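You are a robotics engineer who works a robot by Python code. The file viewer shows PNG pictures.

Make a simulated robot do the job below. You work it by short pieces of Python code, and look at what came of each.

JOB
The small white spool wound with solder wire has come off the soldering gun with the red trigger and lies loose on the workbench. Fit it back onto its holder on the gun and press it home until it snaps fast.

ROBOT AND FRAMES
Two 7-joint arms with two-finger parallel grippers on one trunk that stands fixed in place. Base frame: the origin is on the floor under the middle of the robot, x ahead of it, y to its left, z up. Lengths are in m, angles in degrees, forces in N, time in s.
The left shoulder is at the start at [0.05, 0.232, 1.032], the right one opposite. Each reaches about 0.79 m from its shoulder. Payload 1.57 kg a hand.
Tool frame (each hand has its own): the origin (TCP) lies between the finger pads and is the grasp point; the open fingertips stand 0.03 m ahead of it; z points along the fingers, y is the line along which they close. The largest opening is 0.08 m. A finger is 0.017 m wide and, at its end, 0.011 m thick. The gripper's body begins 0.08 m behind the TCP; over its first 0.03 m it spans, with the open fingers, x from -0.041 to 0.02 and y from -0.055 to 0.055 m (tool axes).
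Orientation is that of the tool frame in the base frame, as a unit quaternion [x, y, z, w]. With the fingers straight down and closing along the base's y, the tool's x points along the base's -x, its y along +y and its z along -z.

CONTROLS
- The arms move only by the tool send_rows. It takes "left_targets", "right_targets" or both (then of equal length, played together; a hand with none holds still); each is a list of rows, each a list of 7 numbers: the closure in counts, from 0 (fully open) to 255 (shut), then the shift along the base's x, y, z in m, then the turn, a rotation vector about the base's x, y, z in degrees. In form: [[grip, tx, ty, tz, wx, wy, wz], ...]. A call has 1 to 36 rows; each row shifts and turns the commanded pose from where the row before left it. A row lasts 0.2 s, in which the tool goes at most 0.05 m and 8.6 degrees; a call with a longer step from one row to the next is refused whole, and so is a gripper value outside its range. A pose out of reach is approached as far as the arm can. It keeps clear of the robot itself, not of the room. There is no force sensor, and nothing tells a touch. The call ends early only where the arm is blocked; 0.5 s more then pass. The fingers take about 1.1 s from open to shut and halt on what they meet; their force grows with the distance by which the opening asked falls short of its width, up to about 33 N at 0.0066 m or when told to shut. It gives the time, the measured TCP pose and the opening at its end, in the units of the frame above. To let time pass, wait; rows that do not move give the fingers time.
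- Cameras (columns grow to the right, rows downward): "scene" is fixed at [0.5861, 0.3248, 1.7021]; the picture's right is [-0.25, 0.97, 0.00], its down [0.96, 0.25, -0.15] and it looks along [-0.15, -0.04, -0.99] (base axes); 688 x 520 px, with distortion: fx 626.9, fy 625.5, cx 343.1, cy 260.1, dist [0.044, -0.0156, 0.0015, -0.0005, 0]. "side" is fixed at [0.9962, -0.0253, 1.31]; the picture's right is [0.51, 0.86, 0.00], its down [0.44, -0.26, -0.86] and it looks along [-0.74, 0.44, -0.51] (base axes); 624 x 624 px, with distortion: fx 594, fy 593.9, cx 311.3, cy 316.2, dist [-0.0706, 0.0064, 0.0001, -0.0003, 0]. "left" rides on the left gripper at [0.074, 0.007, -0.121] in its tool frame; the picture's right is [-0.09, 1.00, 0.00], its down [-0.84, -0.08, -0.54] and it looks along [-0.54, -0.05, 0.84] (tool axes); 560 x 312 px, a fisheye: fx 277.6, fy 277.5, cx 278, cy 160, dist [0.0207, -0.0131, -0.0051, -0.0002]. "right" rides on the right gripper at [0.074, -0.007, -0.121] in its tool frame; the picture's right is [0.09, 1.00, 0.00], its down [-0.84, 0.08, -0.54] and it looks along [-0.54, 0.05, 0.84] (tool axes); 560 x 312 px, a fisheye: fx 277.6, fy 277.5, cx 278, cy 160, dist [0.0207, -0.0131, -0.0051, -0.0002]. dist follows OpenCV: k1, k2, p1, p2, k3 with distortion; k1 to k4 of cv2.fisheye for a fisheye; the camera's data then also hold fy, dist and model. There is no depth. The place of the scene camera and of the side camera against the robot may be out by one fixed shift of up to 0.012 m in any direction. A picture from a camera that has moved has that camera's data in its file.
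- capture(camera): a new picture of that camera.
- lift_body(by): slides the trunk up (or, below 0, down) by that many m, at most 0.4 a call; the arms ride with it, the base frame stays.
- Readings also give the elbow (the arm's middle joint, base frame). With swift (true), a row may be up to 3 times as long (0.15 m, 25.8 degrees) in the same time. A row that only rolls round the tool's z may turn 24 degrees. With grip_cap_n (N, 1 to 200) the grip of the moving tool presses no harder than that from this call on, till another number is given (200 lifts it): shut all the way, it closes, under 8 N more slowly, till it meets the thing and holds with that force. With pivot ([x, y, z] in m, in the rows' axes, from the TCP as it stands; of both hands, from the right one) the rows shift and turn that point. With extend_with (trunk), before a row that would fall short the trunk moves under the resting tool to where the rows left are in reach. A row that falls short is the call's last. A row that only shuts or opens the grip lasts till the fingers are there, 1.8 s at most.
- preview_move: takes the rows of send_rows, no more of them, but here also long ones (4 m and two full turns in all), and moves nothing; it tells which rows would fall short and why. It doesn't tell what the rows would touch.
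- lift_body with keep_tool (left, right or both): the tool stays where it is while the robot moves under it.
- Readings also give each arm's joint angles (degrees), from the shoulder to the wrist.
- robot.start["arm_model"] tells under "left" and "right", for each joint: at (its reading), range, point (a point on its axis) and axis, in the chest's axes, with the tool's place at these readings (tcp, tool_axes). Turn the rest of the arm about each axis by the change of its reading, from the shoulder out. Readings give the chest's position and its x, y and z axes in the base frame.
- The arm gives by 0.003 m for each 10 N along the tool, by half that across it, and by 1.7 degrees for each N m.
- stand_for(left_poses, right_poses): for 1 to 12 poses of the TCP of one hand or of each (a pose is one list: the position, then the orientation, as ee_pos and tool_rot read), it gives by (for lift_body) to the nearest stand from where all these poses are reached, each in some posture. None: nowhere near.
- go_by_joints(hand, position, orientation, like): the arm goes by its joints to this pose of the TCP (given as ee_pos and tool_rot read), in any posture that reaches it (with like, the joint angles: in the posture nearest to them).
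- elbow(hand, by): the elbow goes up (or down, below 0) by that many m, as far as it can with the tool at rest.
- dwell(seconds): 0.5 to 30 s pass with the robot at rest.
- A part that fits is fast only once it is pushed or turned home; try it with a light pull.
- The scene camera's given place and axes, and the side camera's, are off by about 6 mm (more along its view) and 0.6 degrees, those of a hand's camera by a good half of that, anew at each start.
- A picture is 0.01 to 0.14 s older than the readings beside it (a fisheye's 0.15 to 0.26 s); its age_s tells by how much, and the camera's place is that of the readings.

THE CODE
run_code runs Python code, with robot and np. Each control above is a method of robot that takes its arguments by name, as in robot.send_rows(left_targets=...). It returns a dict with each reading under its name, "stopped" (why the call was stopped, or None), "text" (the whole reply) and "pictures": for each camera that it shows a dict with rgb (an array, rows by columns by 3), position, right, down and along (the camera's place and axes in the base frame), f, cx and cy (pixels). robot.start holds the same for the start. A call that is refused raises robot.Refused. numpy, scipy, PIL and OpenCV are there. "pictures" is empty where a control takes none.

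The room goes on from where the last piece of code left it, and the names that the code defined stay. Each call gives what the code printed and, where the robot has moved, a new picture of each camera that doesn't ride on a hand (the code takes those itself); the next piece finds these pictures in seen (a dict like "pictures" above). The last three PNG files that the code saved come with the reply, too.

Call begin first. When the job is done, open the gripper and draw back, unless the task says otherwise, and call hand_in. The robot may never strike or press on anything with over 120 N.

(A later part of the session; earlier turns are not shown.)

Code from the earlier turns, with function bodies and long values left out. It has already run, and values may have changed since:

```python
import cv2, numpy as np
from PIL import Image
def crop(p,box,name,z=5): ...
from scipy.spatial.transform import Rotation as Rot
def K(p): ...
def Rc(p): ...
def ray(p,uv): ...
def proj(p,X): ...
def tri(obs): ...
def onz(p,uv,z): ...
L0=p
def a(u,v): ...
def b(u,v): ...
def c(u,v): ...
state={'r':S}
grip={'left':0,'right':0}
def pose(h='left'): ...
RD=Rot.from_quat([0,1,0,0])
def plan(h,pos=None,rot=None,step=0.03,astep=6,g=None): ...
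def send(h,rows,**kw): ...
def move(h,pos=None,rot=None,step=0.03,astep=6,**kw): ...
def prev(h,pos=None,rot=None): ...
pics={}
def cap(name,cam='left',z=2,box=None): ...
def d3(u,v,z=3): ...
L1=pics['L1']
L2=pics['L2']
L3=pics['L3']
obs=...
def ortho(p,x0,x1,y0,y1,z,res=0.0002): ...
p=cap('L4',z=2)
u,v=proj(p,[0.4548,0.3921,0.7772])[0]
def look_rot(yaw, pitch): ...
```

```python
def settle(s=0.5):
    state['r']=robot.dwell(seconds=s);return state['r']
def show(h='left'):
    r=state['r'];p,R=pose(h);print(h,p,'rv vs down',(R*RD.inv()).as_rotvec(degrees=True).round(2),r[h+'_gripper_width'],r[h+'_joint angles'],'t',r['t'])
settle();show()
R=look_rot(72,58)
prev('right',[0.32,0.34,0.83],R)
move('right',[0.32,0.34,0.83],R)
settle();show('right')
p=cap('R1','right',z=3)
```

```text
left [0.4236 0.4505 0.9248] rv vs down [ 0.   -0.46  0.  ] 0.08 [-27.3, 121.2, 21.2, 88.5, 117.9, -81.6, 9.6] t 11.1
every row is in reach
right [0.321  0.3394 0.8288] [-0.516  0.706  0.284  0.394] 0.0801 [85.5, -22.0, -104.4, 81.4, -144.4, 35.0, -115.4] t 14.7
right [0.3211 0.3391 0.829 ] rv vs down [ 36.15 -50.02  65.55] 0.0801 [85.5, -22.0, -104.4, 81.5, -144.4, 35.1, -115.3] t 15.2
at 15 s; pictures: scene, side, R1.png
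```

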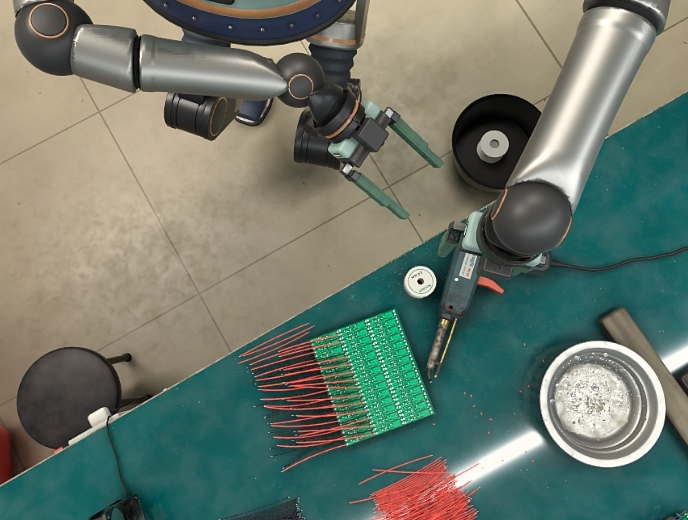

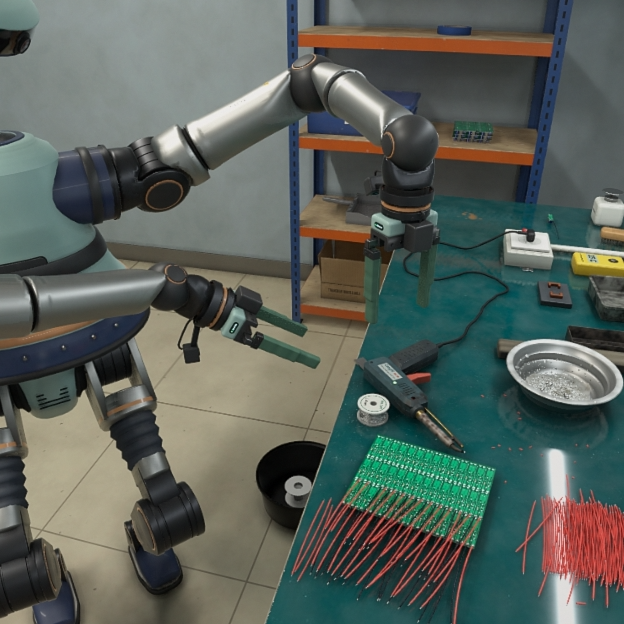

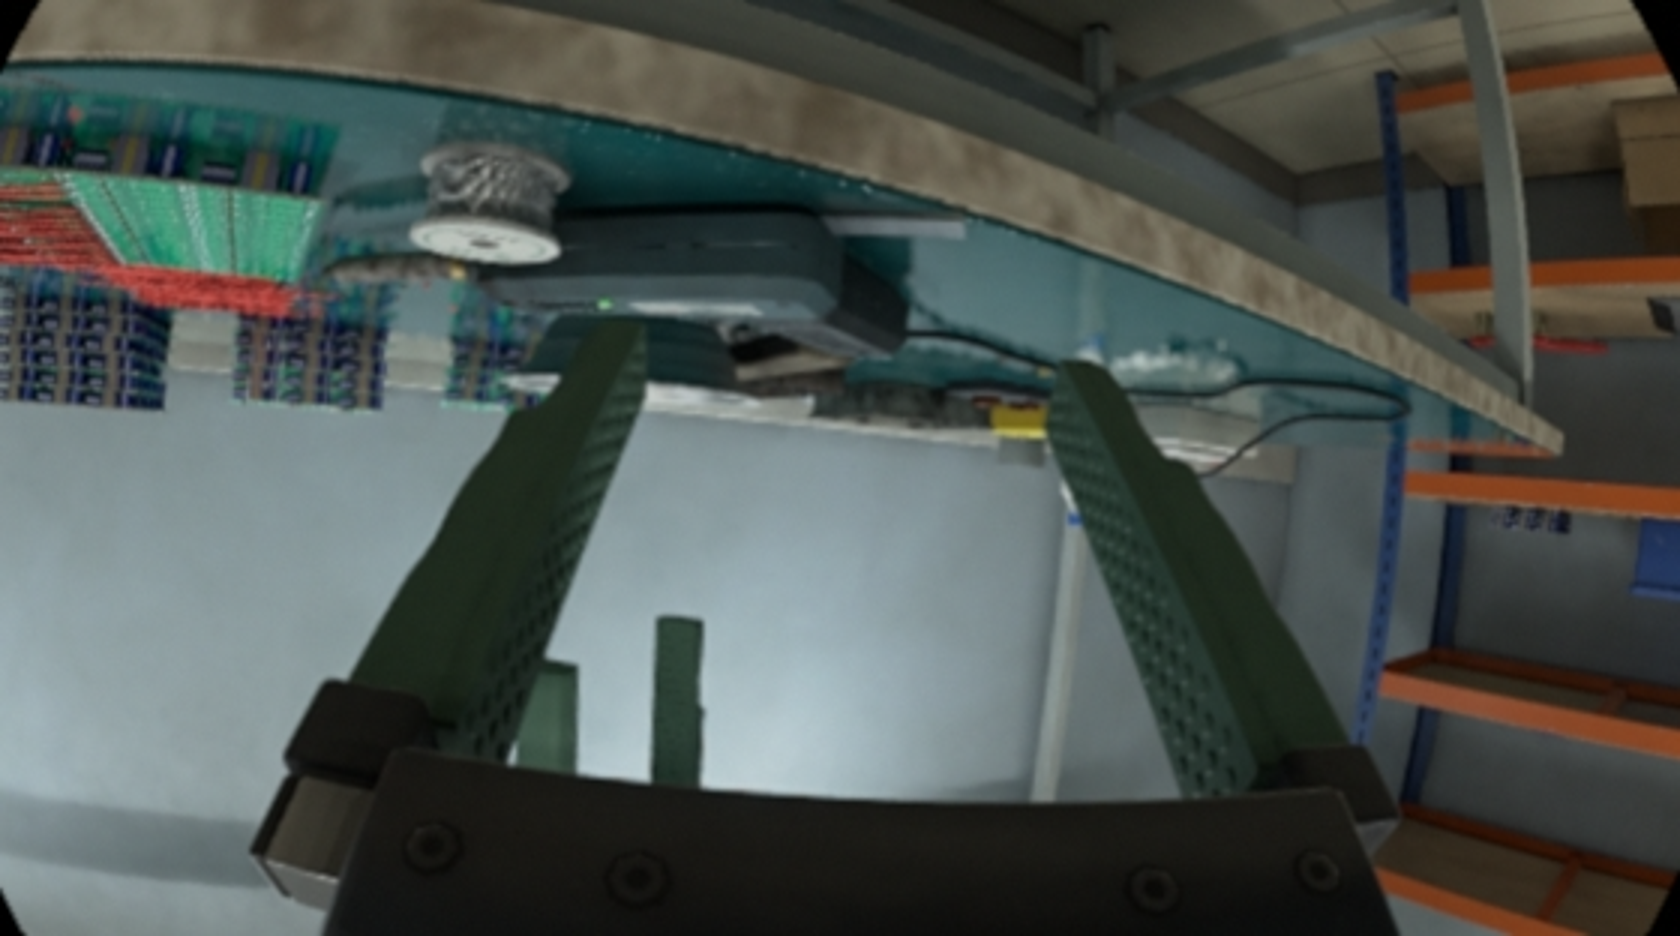

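```python
R1=pics['R1']
def cropflip(p,box,name,z):
    im=Image.fromarray(p['rgb']).crop(box);im=im.resize((im.width*z,im.height*z),Image.BICUBIC).rotate(180);im.save(name)
crop(R1,(120,30,340,130),'a.png',7)
print(proj(R1,[[0.3228,0.4492,0.7537],[0.3238,0.4675,0.7537],[0.4548,0.3921,0.7772],[0.4411,0.4426,0.7844]]))
print(d3(965,222),d3(965,238),d3(484,243),d3(605,303))
```

```text
[[312.7575  77.0135]
 [314.3363  82.4481]
 [153.6147  87.7631]
 [194.1804 105.3627]]
(321.3333333333333, 73.66666666666667) (321.3333333333333, 79.0) (161.0, 80.66666666666667) (201.33333333333334, 100.66666666666667)
at 15 s; pictures: a.png
```

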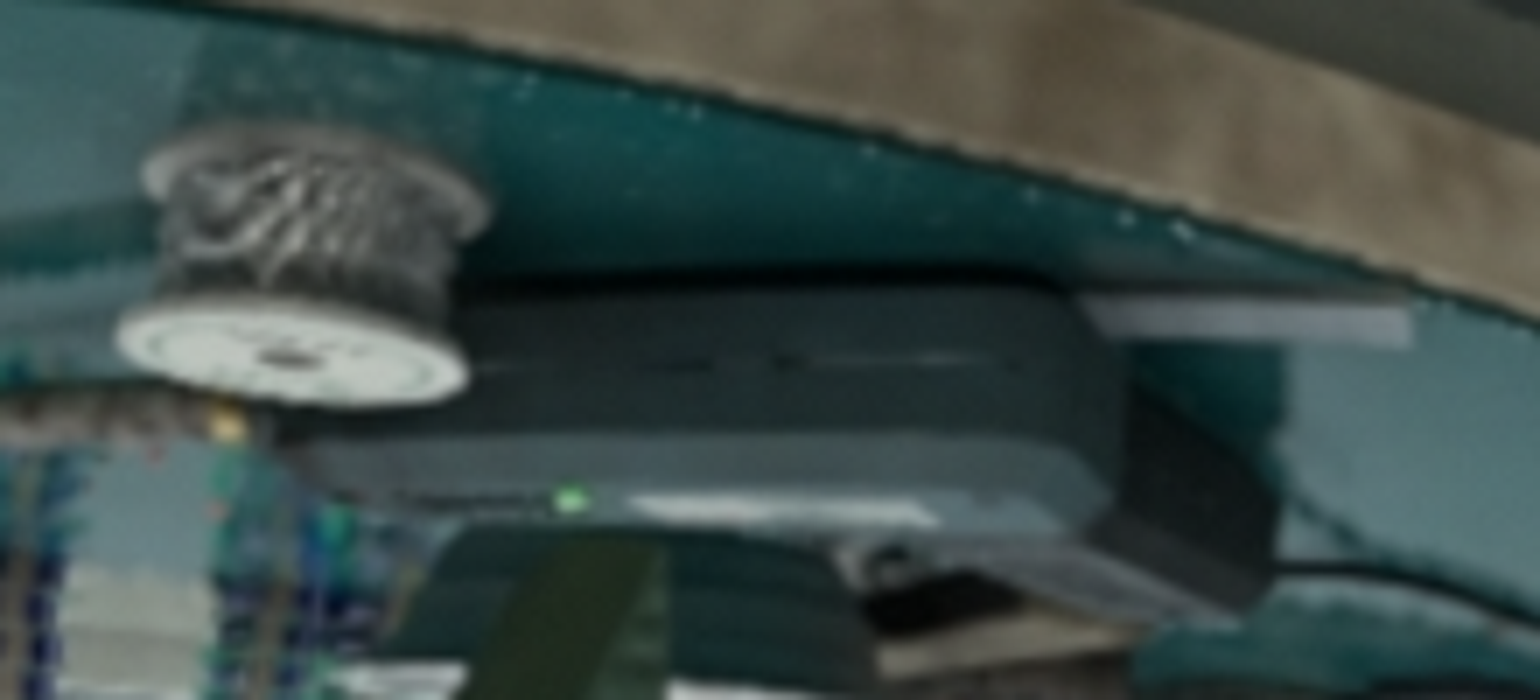

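```python
def yawR(y,p=0): return Rot.from_euler('z',y,degrees=True)*Rot.from_euler('y',p,degrees=True)*RD
for pos,R in [([0.31,0.31,0.81],look_rot(78,62)),([0.32,0.31,0.81],look_rot(78,65)),([0.32,0.31,0.82],look_rot(75,62))]:
    prev('right',pos,R)
move('right',[0.32,0.30,0.83],look_rot(72,60));settle()
poses={}
def view(name,pos,R,z=3):
    move('left',pos,R);settle(0.7);show();poses[name]=pose('left');return cap(name,z=z)
view('L5',[0.42,0.42,0.86],yawR(-50))
view('L6',[0.40,0.45,0.86],yawR(40))
view('L7',[0.335,0.457,0.83],yawR(0))
```

```text
every row is in reach
every row is in reach
every row is in reach
right [0.3217 0.2999 0.8329] [-0.509  0.7    0.294  0.405] 0.0801 [83.7, -13.5, -103.4, 92.6, -152.2, 37.7, -111.6] t 16.0
left [0.419  0.4185 0.8639] [ 0.424  0.906  0.    -0.003] 0.08 [-35.8, 118.1, 25.9, 96.5, 111.5, -75.5, -31.8] t 18.6
left [0.4193 0.4185 0.8641] rv vs down [ -0.12   0.35 -50.16] 0.08 [-35.8, 118.2, 25.9, 96.5, 111.5, -75.5, -31.7] t 19.3
left [0.3993 0.4501 0.859 ] [-0.341  0.94   0.001  0.   ] 0.08 [-25.7, 118.3, 11.1, 97.0, 114.2, -71.3, 52.1] t 23.0
left [0.3993 0.4503 0.8588] rv vs down [ 0.35  0.   39.77] 0.08 [-25.7, 118.2, 11.1, 97.0, 114.2, -71.3, 52.0] t 23.7
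left [0.3347 0.4573 0.8295] [ 0.     1.    -0.001  0.002] 0.08 [4.5, 106.2, -15.2, 110.3, 102.1, -74.6, 15.9] t 25.4
left [0.3347 0.4574 0.8298] rv vs down [-0.23 -0.11  0.11] 0.08 [4.3, 106.1, -14.9, 110.3, 102.1, -74.8, 16.1] t 26.1
at 26 s; pictures: scene, side, L5.png, L6.png, L7.png
```

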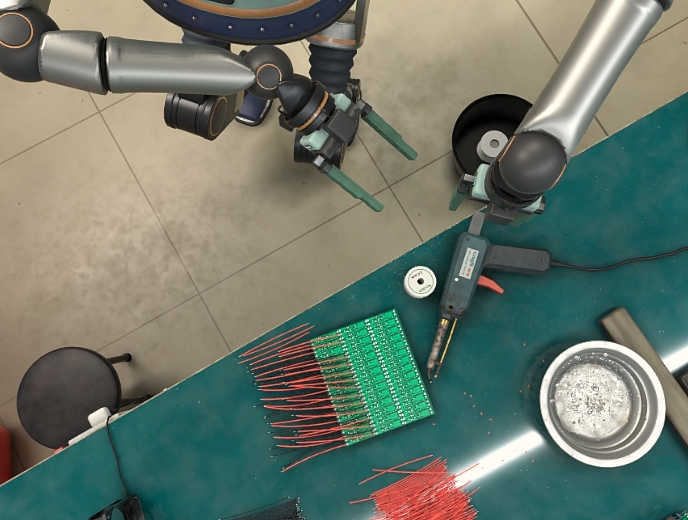

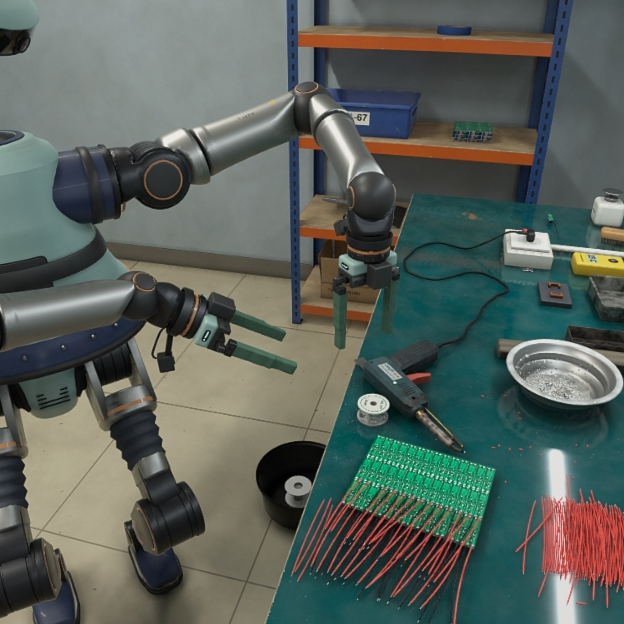

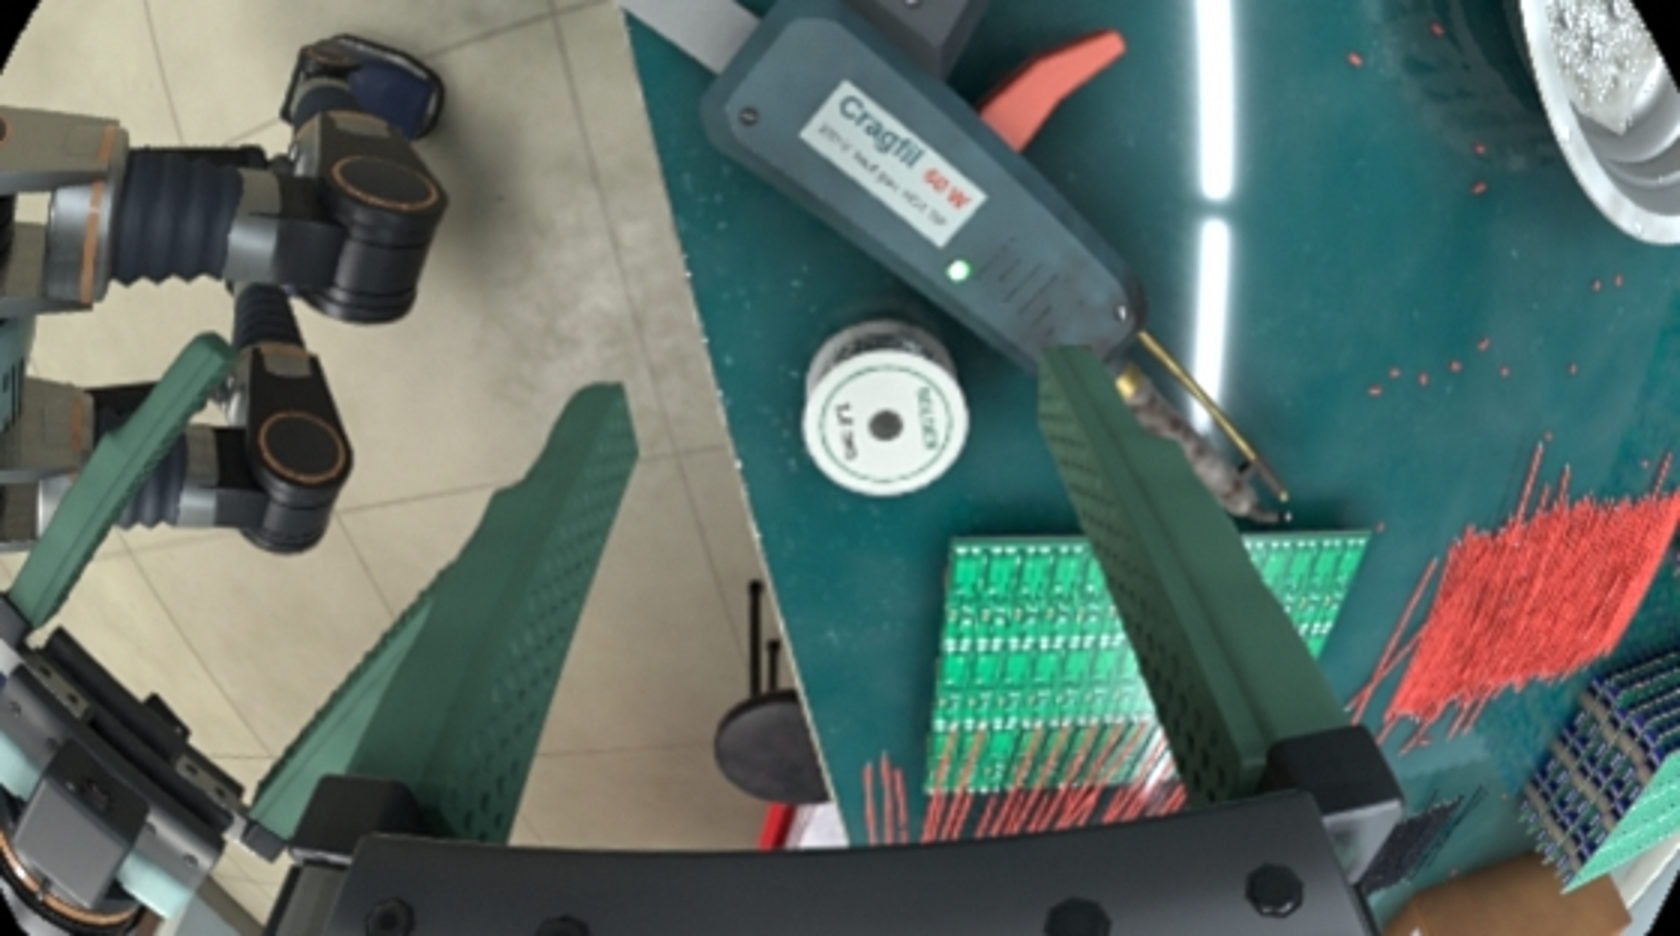

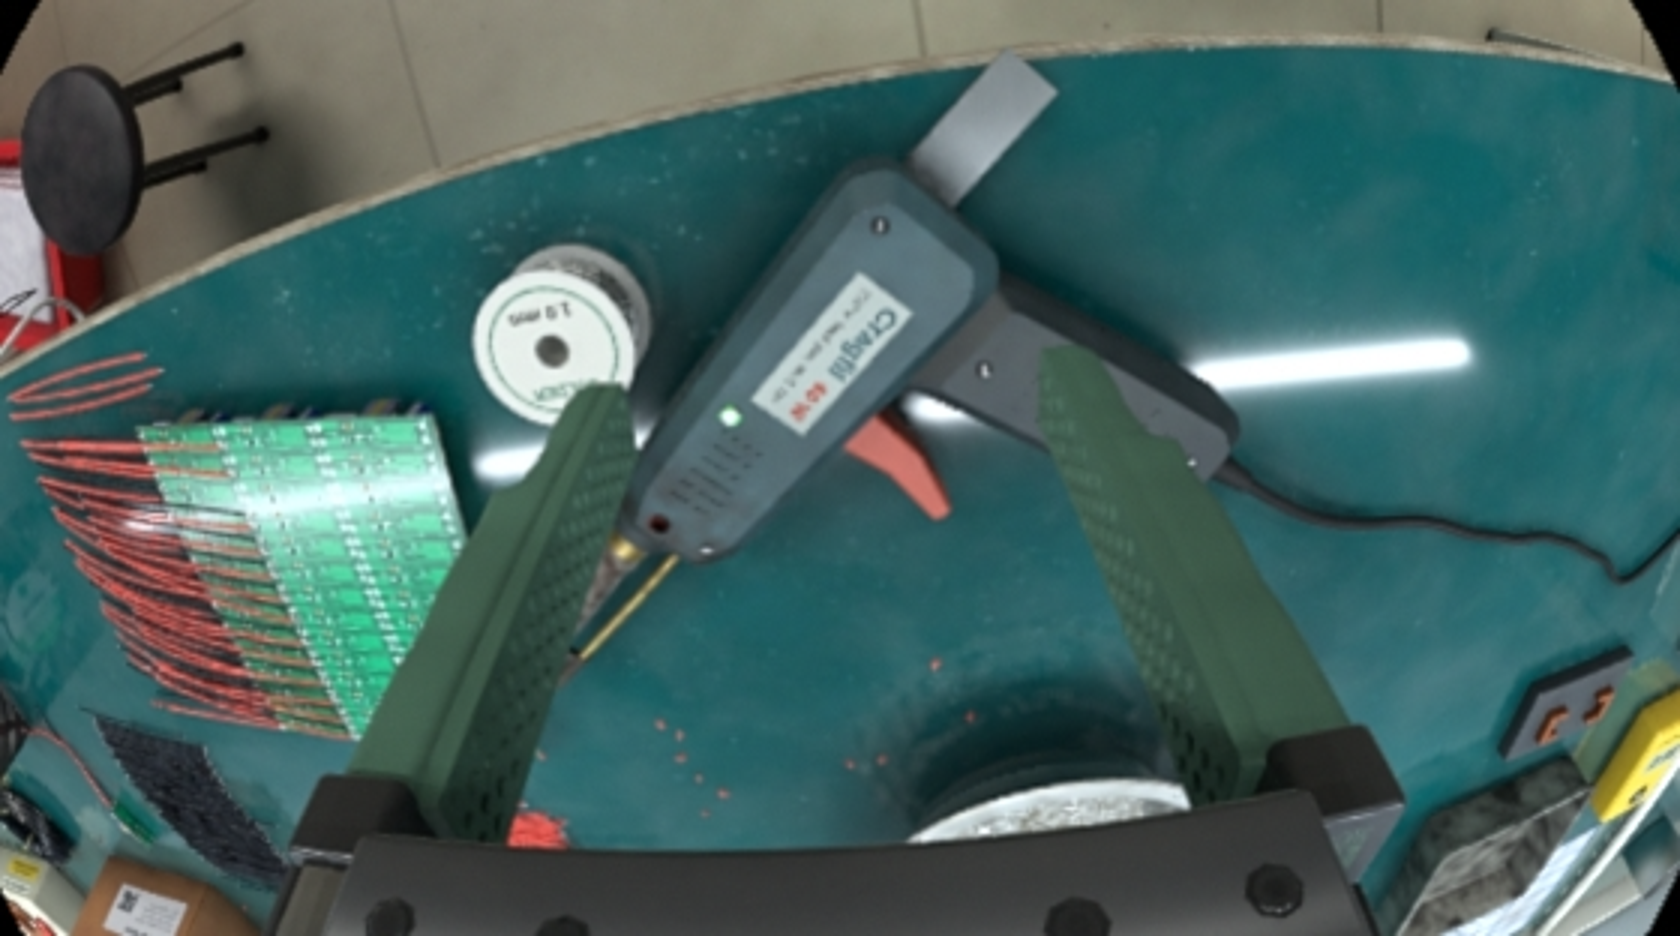

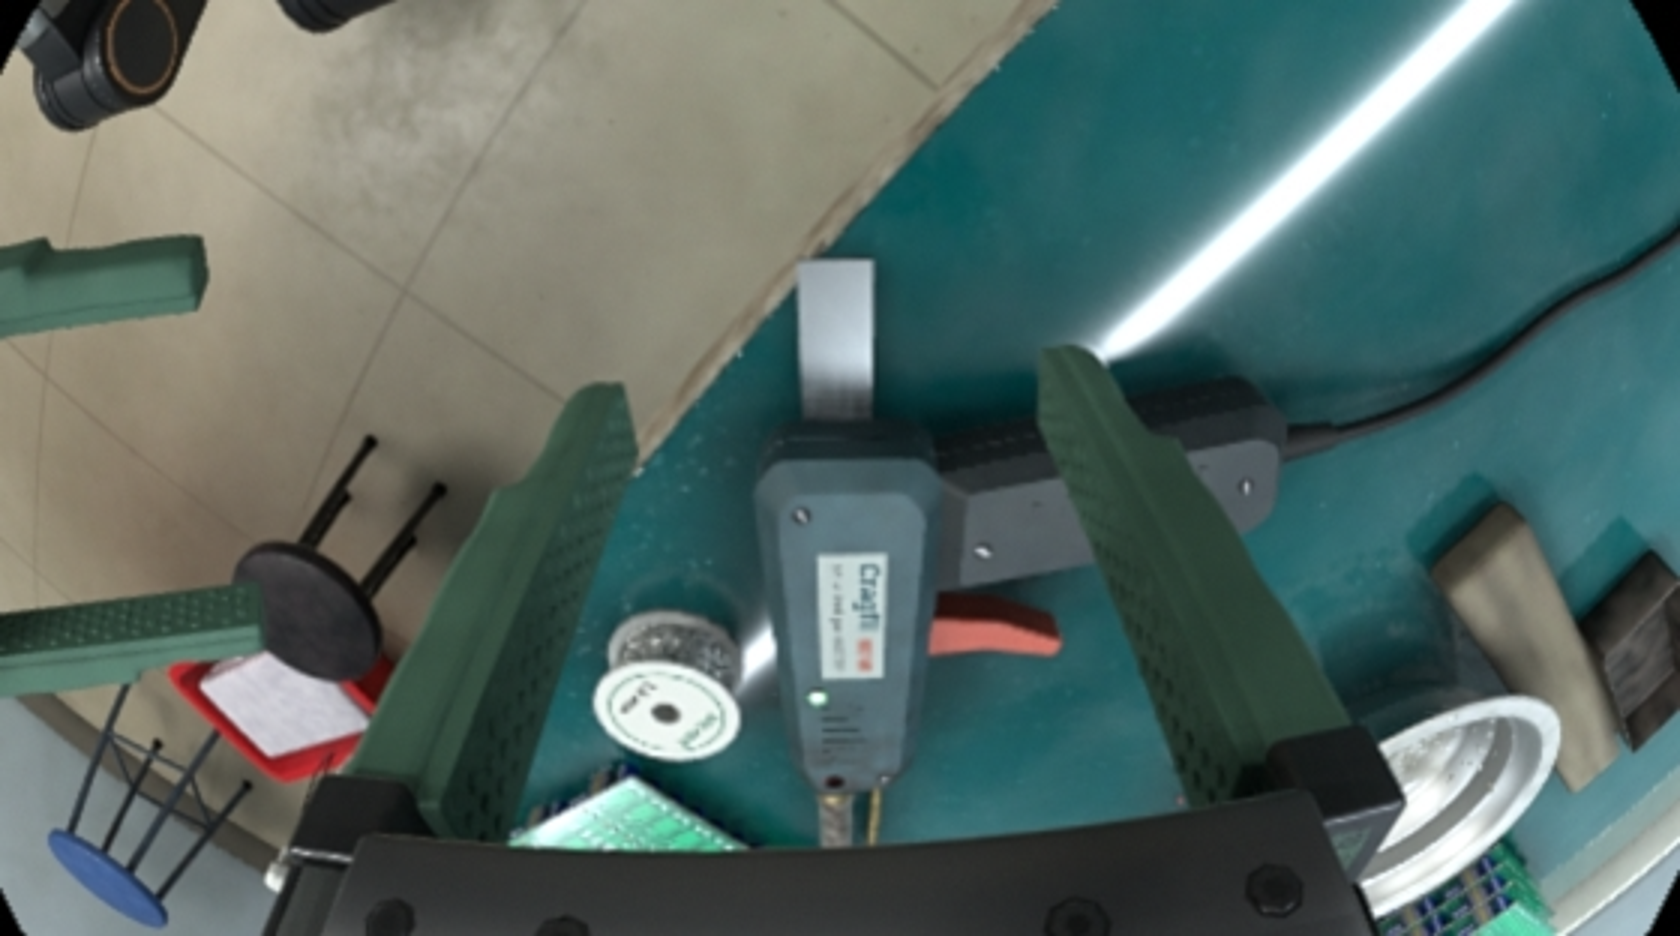

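```python
from scipy.optimize import least_squares
O={
'hole':{'L0':c(574,258),'L1':d3(722,581),'L2':d3(853,525),'L4':c(560.5,179),'L5':d3(885,425),'L6':d3(552,351),'L7':d3(665,712)},
'led':{'L0':c(637,241),'L1':d3(849,557),'L2':d3(1002,461),'L3':d3(722,495),'L4':c(702,130),'L5':d3(959,270),'L6':d3(730,416),'L7':d3(818,697)},
'brkL':{'L0':c(634,85),'L1':d3(838,207),'L2':d3(965,78),'L3':d3(728,107),'L6':d3(1008,51),'L7':d3(797,261)},
'brkR':{'L0':c(657,85),'L1':d3(895,206),'L2':d3(1017,77),'L3':d3(785,105),'L6':d3(1058,92),'L7':d3(874,260)},
'rootL':{'L3':d3(736,244),'L5':d3(718,73),'L6':d3(908,159),'L7':d3(803,419)},
'rootR':{'L3':d3(792,247),'L5':d3(761,19),'L6':d3(954,207),'L7':d3(872,419)},
'pcb':{'L0':c(548,305),'L1':d3(686,652),'L2':d3(785,634),'L3':d3(611,567),'L4':c(505,300),'L5':d3(952,537),'L6':d3(433,415),'L7':d3(633,777)},
'screw':{'L1':d3(841,397),'L2':d3(1009,271),'L3':d3(696,310),'L5':d3(748,116),'L6':d3(879,225),'L7':d3(800,516)},
'red':{'L1':d3(861,639),'L2':d3(1002,560),'L3':d3(745,594),'L6':d3(659,523),'L7':d3(834,782)},
'hs1':{'L1':d3(981,427),'L2':d3(1125,296),'L3':d3(848,365),'L6':d3(984,369),'L7':d3(983,550)},
'hs2':{'L1':d3(1185,378),'L2':d3(1271,233),'L3':d3(1107,340),'L7':d3(1245,487)},
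'lab1':{'L1':d3(852,430),'L2':d3(1016,308),'L3':d3(711,349),'L5':d3(799,135),'L6':d3(860,272),'L7':d3(817,554)},
'lab2':{'L1':d3(907,428),'L2':d3(1063,304),'L3':d3(765,355),'L5':d3(843,79),'L6':d3(912,313),'L7':d3(887,553)},
'lab3':{'L1':d3(904,538),'L3':d3(775,485),'L4':c(753,112),'L5':d3(987,197),'L6':d3(803,436),'L7':d3(884,677)},
'lab4':{'L1':d3(855,539),'L2':d3(1007,439),'L3':d3(725,478),'L4':c(706,110),'L5':d3(941,247),'L6':d3(752,399),'L7':d3(823,678)},
'cr1':{'L3':d3(1105,635),'L4':c(935,267),'L5':d3(1355,60),'L6':d3(935,664),'L1':d3(1136,703)},
'cr2':{'L3':d3(922,760),'L5':d3(1375,390),'L6':d3(660,724),'L1':d3(980,751)},
}
def adj(p,m,e=np.zeros(6)):
    q=dict(p);R=Rc(p);mm=m+e
    q['position']=p['position']+R@mm[:3];R2=R@Rot.from_rotvec(mm[3:]).as_matrix()
    q['right'],q['down'],q['along']=R2.T;return q
views=sorted({v for o in O.values() for v in o});names=list(O)
X0=np.array([tri([(pics[v],uv) for v,uv in O[n].items()])[0] for n in names])
def res(x):
    m=x[:6];E=x[6:6+6*len(views)].reshape(-1,6);X=x[6+6*len(views):].reshape(-1,3)
    P={v:adj(pics[v],m,E[i]) for i,v in enumerate(views)}
    r=[(proj(P[v],X[j])[0]-uv)/0.4 for j,n in enumerate(names) for v,uv in O[n].items()]
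    return np.concatenate([np.ravel(r),m/([.003]*3+[.006]*3),(E/([.0004]*3+[.002]*3)).ravel()])
sol=least_squares(res,np.r_[np.zeros(6+6*len(views)),X0.ravel()],loss='soft_l1',x_scale=0.001)
mL=sol.x[:6];EL=dict(zip(views,sol.x[6:6+6*len(views)].reshape(-1,6)));XL=dict(zip(names,sol.x[6+6*len(views):].reshape(-1,3)))
print(mL[:3],np.degrees(mL[3:]));print('rms px',np.sqrt(np.mean(sol.fun[:-(6+6*len(views))]**2))*.4)
for v in views: print(v,EL[v][:3]*1000,np.degrees(EL[v][3:]))
for n in names: print(n,XL[n])
cov=np.linalg.inv(sol.jac.T@sol.jac);print('sd',np.sqrt(np.diag(cov))[:6],np.sqrt(np.diag(cov))[6+6*len(views):][:9])
```

```text
[-0.0023 -0.0046  0.0032] [ 0.1342  0.439  -0.3352]
rms px 2.4112613582255804
L0 [0.0203 0.0105 0.0415] [0.0072 0.011  0.0297]
L1 [ 0.2107 -0.1007  0.1272] [ 0.0492  0.1501 -0.0774]
L2 [ 0.2344 -0.0548 -0.0087] [ 0.0426  0.102  -0.0045]
L3 [-0.097   0.198   0.3699] [-0.0311 -0.0195 -0.02  ]
L4 [-0.3527  0.5355  0.1372] [-0.1961 -0.0934 -0.0282]
L5 [-0.0445 -0.3102  0.1153] [ 0.0301 -0.0276  0.0667]
L6 [ 0.042   0.157  -0.6408] [-0.0789 -0.0003 -0.0346]
L7 [-0.0823 -0.4614 -0.4134] [ 0.1314 -0.0304  0.0377]
hole [0.4508 0.3941 0.7733]
led [0.4359 0.4434 0.7825]
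brkL [0.3191 0.4488 0.7528]
brkR [0.3199 0.4669 0.753 ]
rootL [0.3597 0.4465 0.7569]
rootR [0.3617 0.4641 0.7555]
pcb [0.498  0.3689 0.7623]
screw [0.3727 0.4452 0.7818]
red [0.4773 0.4447 0.7823]
hs1 [0.3876 0.4897 0.781 ]
hs2 [0.3742 0.5588 0.7808]
lab1 [0.3849 0.4481 0.7815]
lab2 [0.386  0.4651 0.7814]
lab3 [0.4301 0.4625 0.7816]
lab4 [0.429  0.4455 0.7817]
cr1 [0.499  0.5675 0.7511]
cr2 [0.5909 0.4986 0.7514]
sd [0.0008 0.0012 0.0022 0.0025 0.003  0.0038] [0.0008 0.0007 0.0017 0.0007 0.0007 0.0017 0.0007 0.0007 0.0016]
at 26 s; pictures: none, as the robot has not moved
```

```python
def report(th=1.0):
    for n in names:
        for v,uv in O[n].items():
            e=proj(adj(pics[v],mL,EL[v]),XL[n])[0]-uv
            if np.linalg.norm(e)>th: print('  ',n,v,e)
report()
del O['cr1']['L1']; del O['rootL'],O['rootR']
def ba():
    global views,names,sol,mL,EL,XL
    views=sorted({v for o in O.values() for v in o});names=list(O)
    X0=np.array([tri([(pics[v],uv) for v,uv in O[n].items()])[0] for n in names])
    sol=least_squares(res,np.r_[np.zeros(6+6*len(views)),X0.ravel()],loss='soft_l1',x_scale=0.001)
    mL=sol.x[:6];EL=dict(zip(views,sol.x[6:6+6*len(views)].reshape(-1,6)));XL=dict(zip(names,sol.x[6+6*len(views):].reshape(-1,3)))
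    print(mL[:3],np.degrees(mL[3:]));print('rms px',np.sqrt(np.mean(sol.fun[:-(6+6*len(views))]**2))*.4)
    for n in names: print(n,XL[n])
ba();report()
p7=adj(pics['L7'],mL);t,R=poses['L7']
im=np.array(Image.fromarray(p7['rgb']).resize((1680,936),Image.BICUBIC))
for sy in (-1,1):
  for sx in (-1,1):
    for z in (0.03,0.0):
        u,v=proj(p7,t+R.apply([sx*0.0085,sy*0.04,z]))[0];cv2.circle(im,(int(u*3+1),int(v*3+1)),3,(255,0,0),-1)
        u,v=proj(pics['L7'],t+R.apply([sx*0.0085,sy*0.04,z]))[0];cv2.circle(im,(int(u*3+1),int(v*3+1)),3,(255,255,0),-1)
Image.fromarray(im[230:650,480:1200]).resize((1440,840),Image.BICUBIC).save('a.png')
```

```text
brkL L6 [-0.2671 -1.3807]
   rootL L3 [-1.1862 -1.0219]
   rootL L6 [-0.1045  1.8366]
   rootR L3 [-1.3682 -0.237 ]
   rootR L5 [0.6958 1.132 ]
   cr1 L1 [  0.7801 -33.2584]
[-0.0022 -0.0043  0.0028] [ 0.1721  0.4049 -0.3695]
rms px 0.24032822287657166
hole [0.4508 0.394  0.7734]
led [0.436  0.4434 0.7826]
brkL [0.319  0.4488 0.7529]
brkR [0.3198 0.4668 0.7531]
pcb [0.4981 0.3687 0.7623]
screw [0.3726 0.4451 0.782 ]
red [0.4774 0.4446 0.7822]
hs1 [0.3876 0.4897 0.781 ]
hs2 [0.3742 0.5589 0.7807]
lab1 [0.3849 0.448  0.7817]
lab2 [0.3859 0.4651 0.7815]
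lab3 [0.4301 0.4625 0.7816]
lab4 [0.429  0.4455 0.7818]
cr1 [0.4991 0.568  0.7506]
cr2 [0.5912 0.4987 0.7513]
   brkL L6 [-0.2877 -1.1683]
at 26 s; pictures: a.png
```

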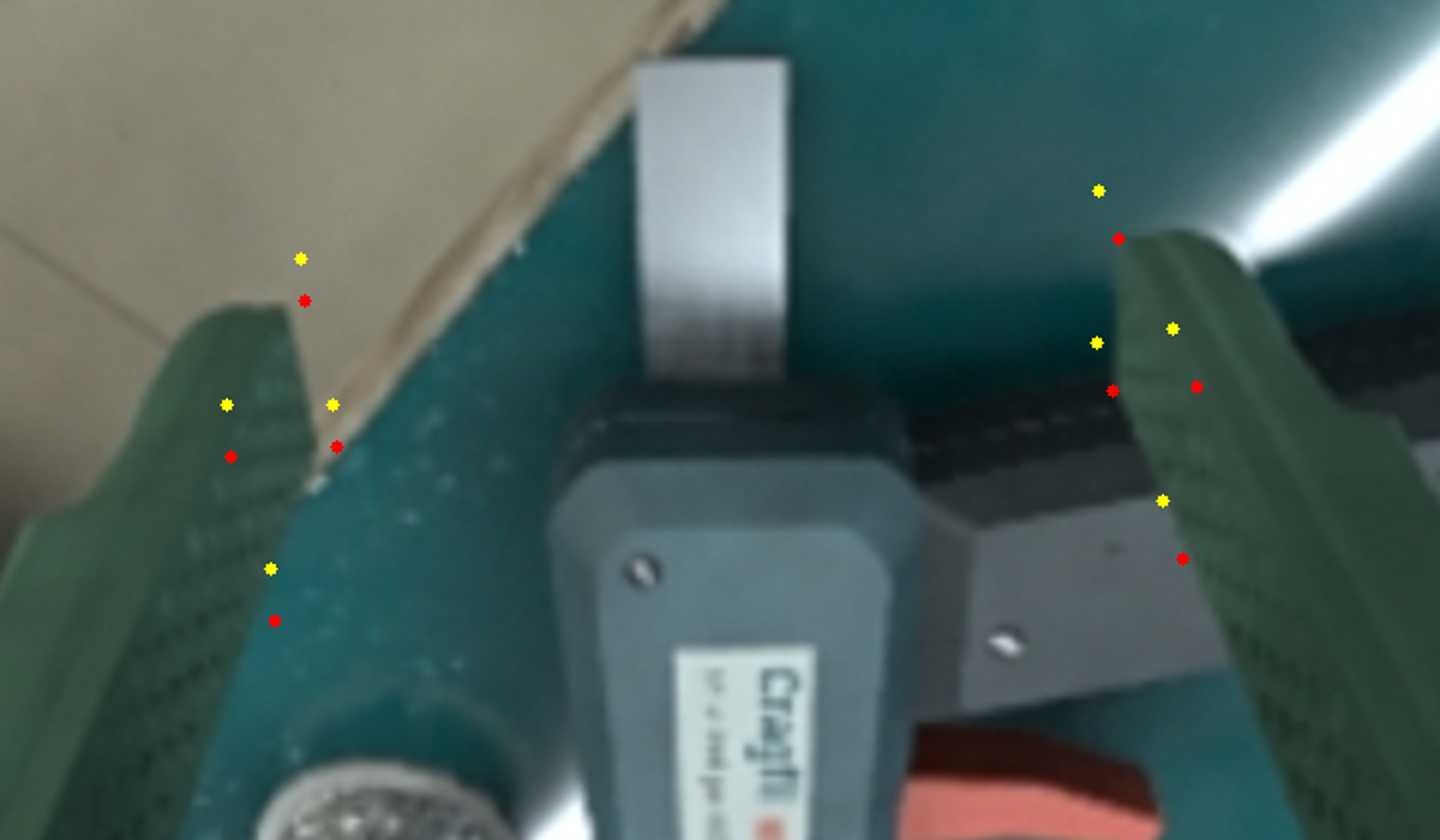

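```python
A={v:adj(pics[v],mL,EL[v]) for v in views}
ex=(XL['lab3']+XL['lab4']-XL['lab1']-XL['lab2']);ex[2]=0;ex/=np.linalg.norm(ex);ey=np.array([-ex[1],ex[0],0]);ez=np.array([0,0,1.])
E0=(XL['brkL']+XL['brkR'])/2;E0[2]=0
print('heading',np.degrees(np.arctan2(ex[1],ex[0])),E0)
def gf(X): X=np.array(X)-E0;return np.array([X@ex,X@ey,X[2]])*1000
for n in names: print(n,gf(XL[n]).round(1))
def orthog(p,s0,s1,t0,t1,z,res=0.00015,grid=True):
    ss=np.arange(s0,s1,res);ts=np.arange(t0,t1,res);Sg,Tg=np.meshgrid(ss,ts,indexing='ij')
    P=E0+Sg.reshape(-1,1)*ex+Tg.reshape(-1,1)*ey+z*ez
    uv=proj(p,P).reshape(*Sg.shape,2).astype(np.float32)
    im=cv2.remap(p['rgb'],uv[...,0],uv[...,1],cv2.INTER_CUBIC)
    im=(255*(im/255.)**0.7).astype(np.uint8)
    if grid:
        for s in np.arange(np.ceil(s0*100),s1*100):
            r=int((s/100-s0)/res);cv2.line(im,(0,r),(25,r),(255,255,0),1);cv2.putText(im,str(int(s*10)),(27,r+4),0,0.4,(255,255,0))
            im[r,::8]=(255,255,0)
        cc=int(-t0/res)
        if 0<=cc<im.shape[1]: im[::8,cc]=(255,255,0)
    return im
Image.fromarray(np.vstack([np.hstack([orthog(A[v],-0.01,0.07,-0.03,0.03,z) for v in ('L7','L6','L5','L3')]) for z in (0.754,0.776)])).save('a.png')
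im=ortho(A['L4'],0.42,0.48,0.364,0.424,0.7734,0.0001)
m=(im.min(2)>120).astype(np.uint8);cs,_=cv2.findContours(m,cv2.RETR_EXTERNAL,cv2.CHAIN_APPROX_NONE);cn=max(cs,key=cv2.contourArea);print(cv2.fitEllipse(cn))
Image.fromarray(im).save('b.png')
```

```text
heading -3.368559088981365 [0.3194 0.4578 0.    ]
hole [134.9 -56.  773.4]
led [117.2  -7.5 782.6]
brkL [  0.1  -9.  752.9]
brkR [ -0.1   9.  753.1]
pcb [183.6 -78.4 762.3]
screw [ 53.8  -9.5 782. ]
red [158.5  -3.9 782.2]
hs1 [ 66.2  35.8 781. ]
hs2 [ 48.7 104.1 780.7]
lab1 [ 65.9  -5.9 781.7]
lab2 [ 66.   11.2 781.5]
lab3 [110.3  11.2 781.6]
lab4 [110.1  -5.9 781.8]
cr1 [172.9 120.6 750.6]
cr2 [268.9  56.8 751.3]
((301.80889892578125, 308.8143615722656), (460.69012451171875, 462.2461853027344), 74.73078155517578)
at 26 s; pictures: a.png, b.png
```

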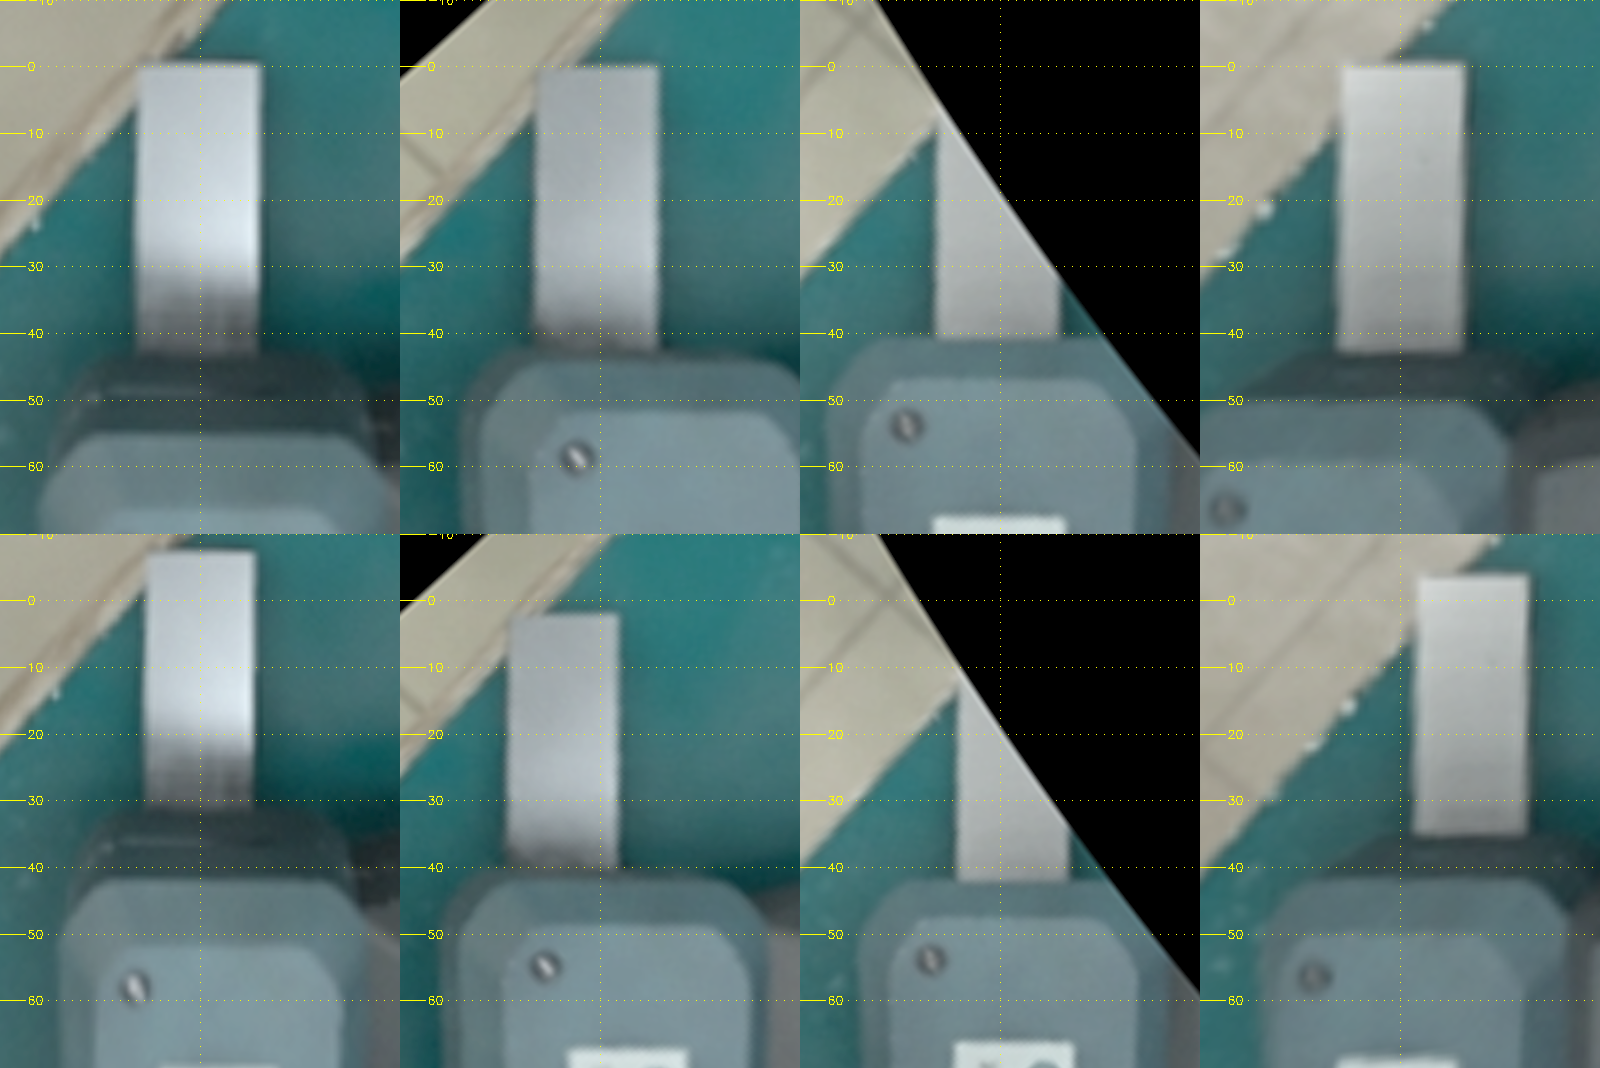

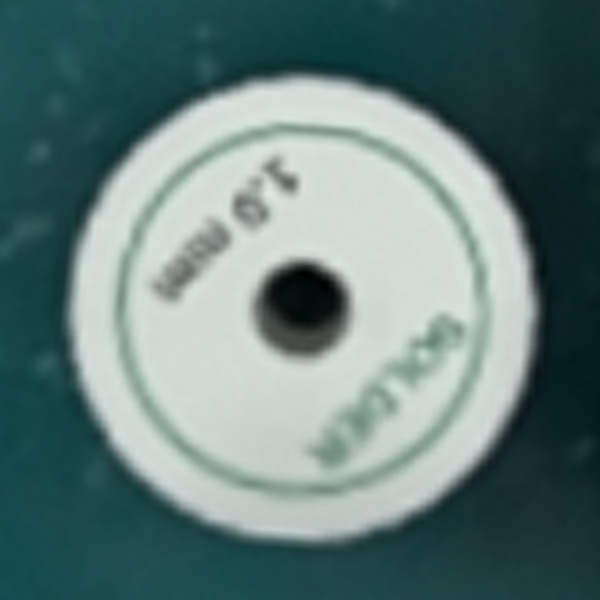

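```python
SP=np.array([0.4508,0.3941,0])
move('left',[0.34,0.455,0.85],yawR(0))
grip['left']=72
settle()
move('left',SP+[0,0,0.85],yawR(-55));settle()
move('left',SP+[0,0,0.812],yawR(-55),step=0.012);settle(0.7);show()
poses['G0']=pose();p=cap('G0',z=3)
q=adj(p,mL);print('pred',proj(q,XL['hole'])*3+1,proj(q,XL['led'])*3+1)
cap('RG0','right',z=3)
```

```text
left [0.34   0.4556 0.8513] [-0.002  1.     0.003  0.   ] 0.08 [2.4, 106.6, -9.4, 109.6, 103.3, -78.3, 16.7] t 26.8
left [0.4502 0.3928 0.8493] [ 0.464  0.886  0.    -0.004] 0.057 [-44.7, 126.3, 29.3, 91.1, 116.1, -70.5, -36.2] t 29.7
left [0.4514 0.3943 0.8117] [0.462 0.887 0.    0.002] 0.057 [-49.4, 125.7, 28.5, 91.8, 113.9, -64.5, -35.3] t 31.3
left [0.4515 0.3942 0.8121] rv vs down [  0.    -0.24 -55.03] 0.057 [-49.4, 125.7, 28.5, 91.9, 113.9, -64.5, -35.3] t 32.0
pred [[840.8077 386.8895]] [[912.1474 152.7182]]
at 32 s; pictures: scene, side, G0.png, RG0.png
```

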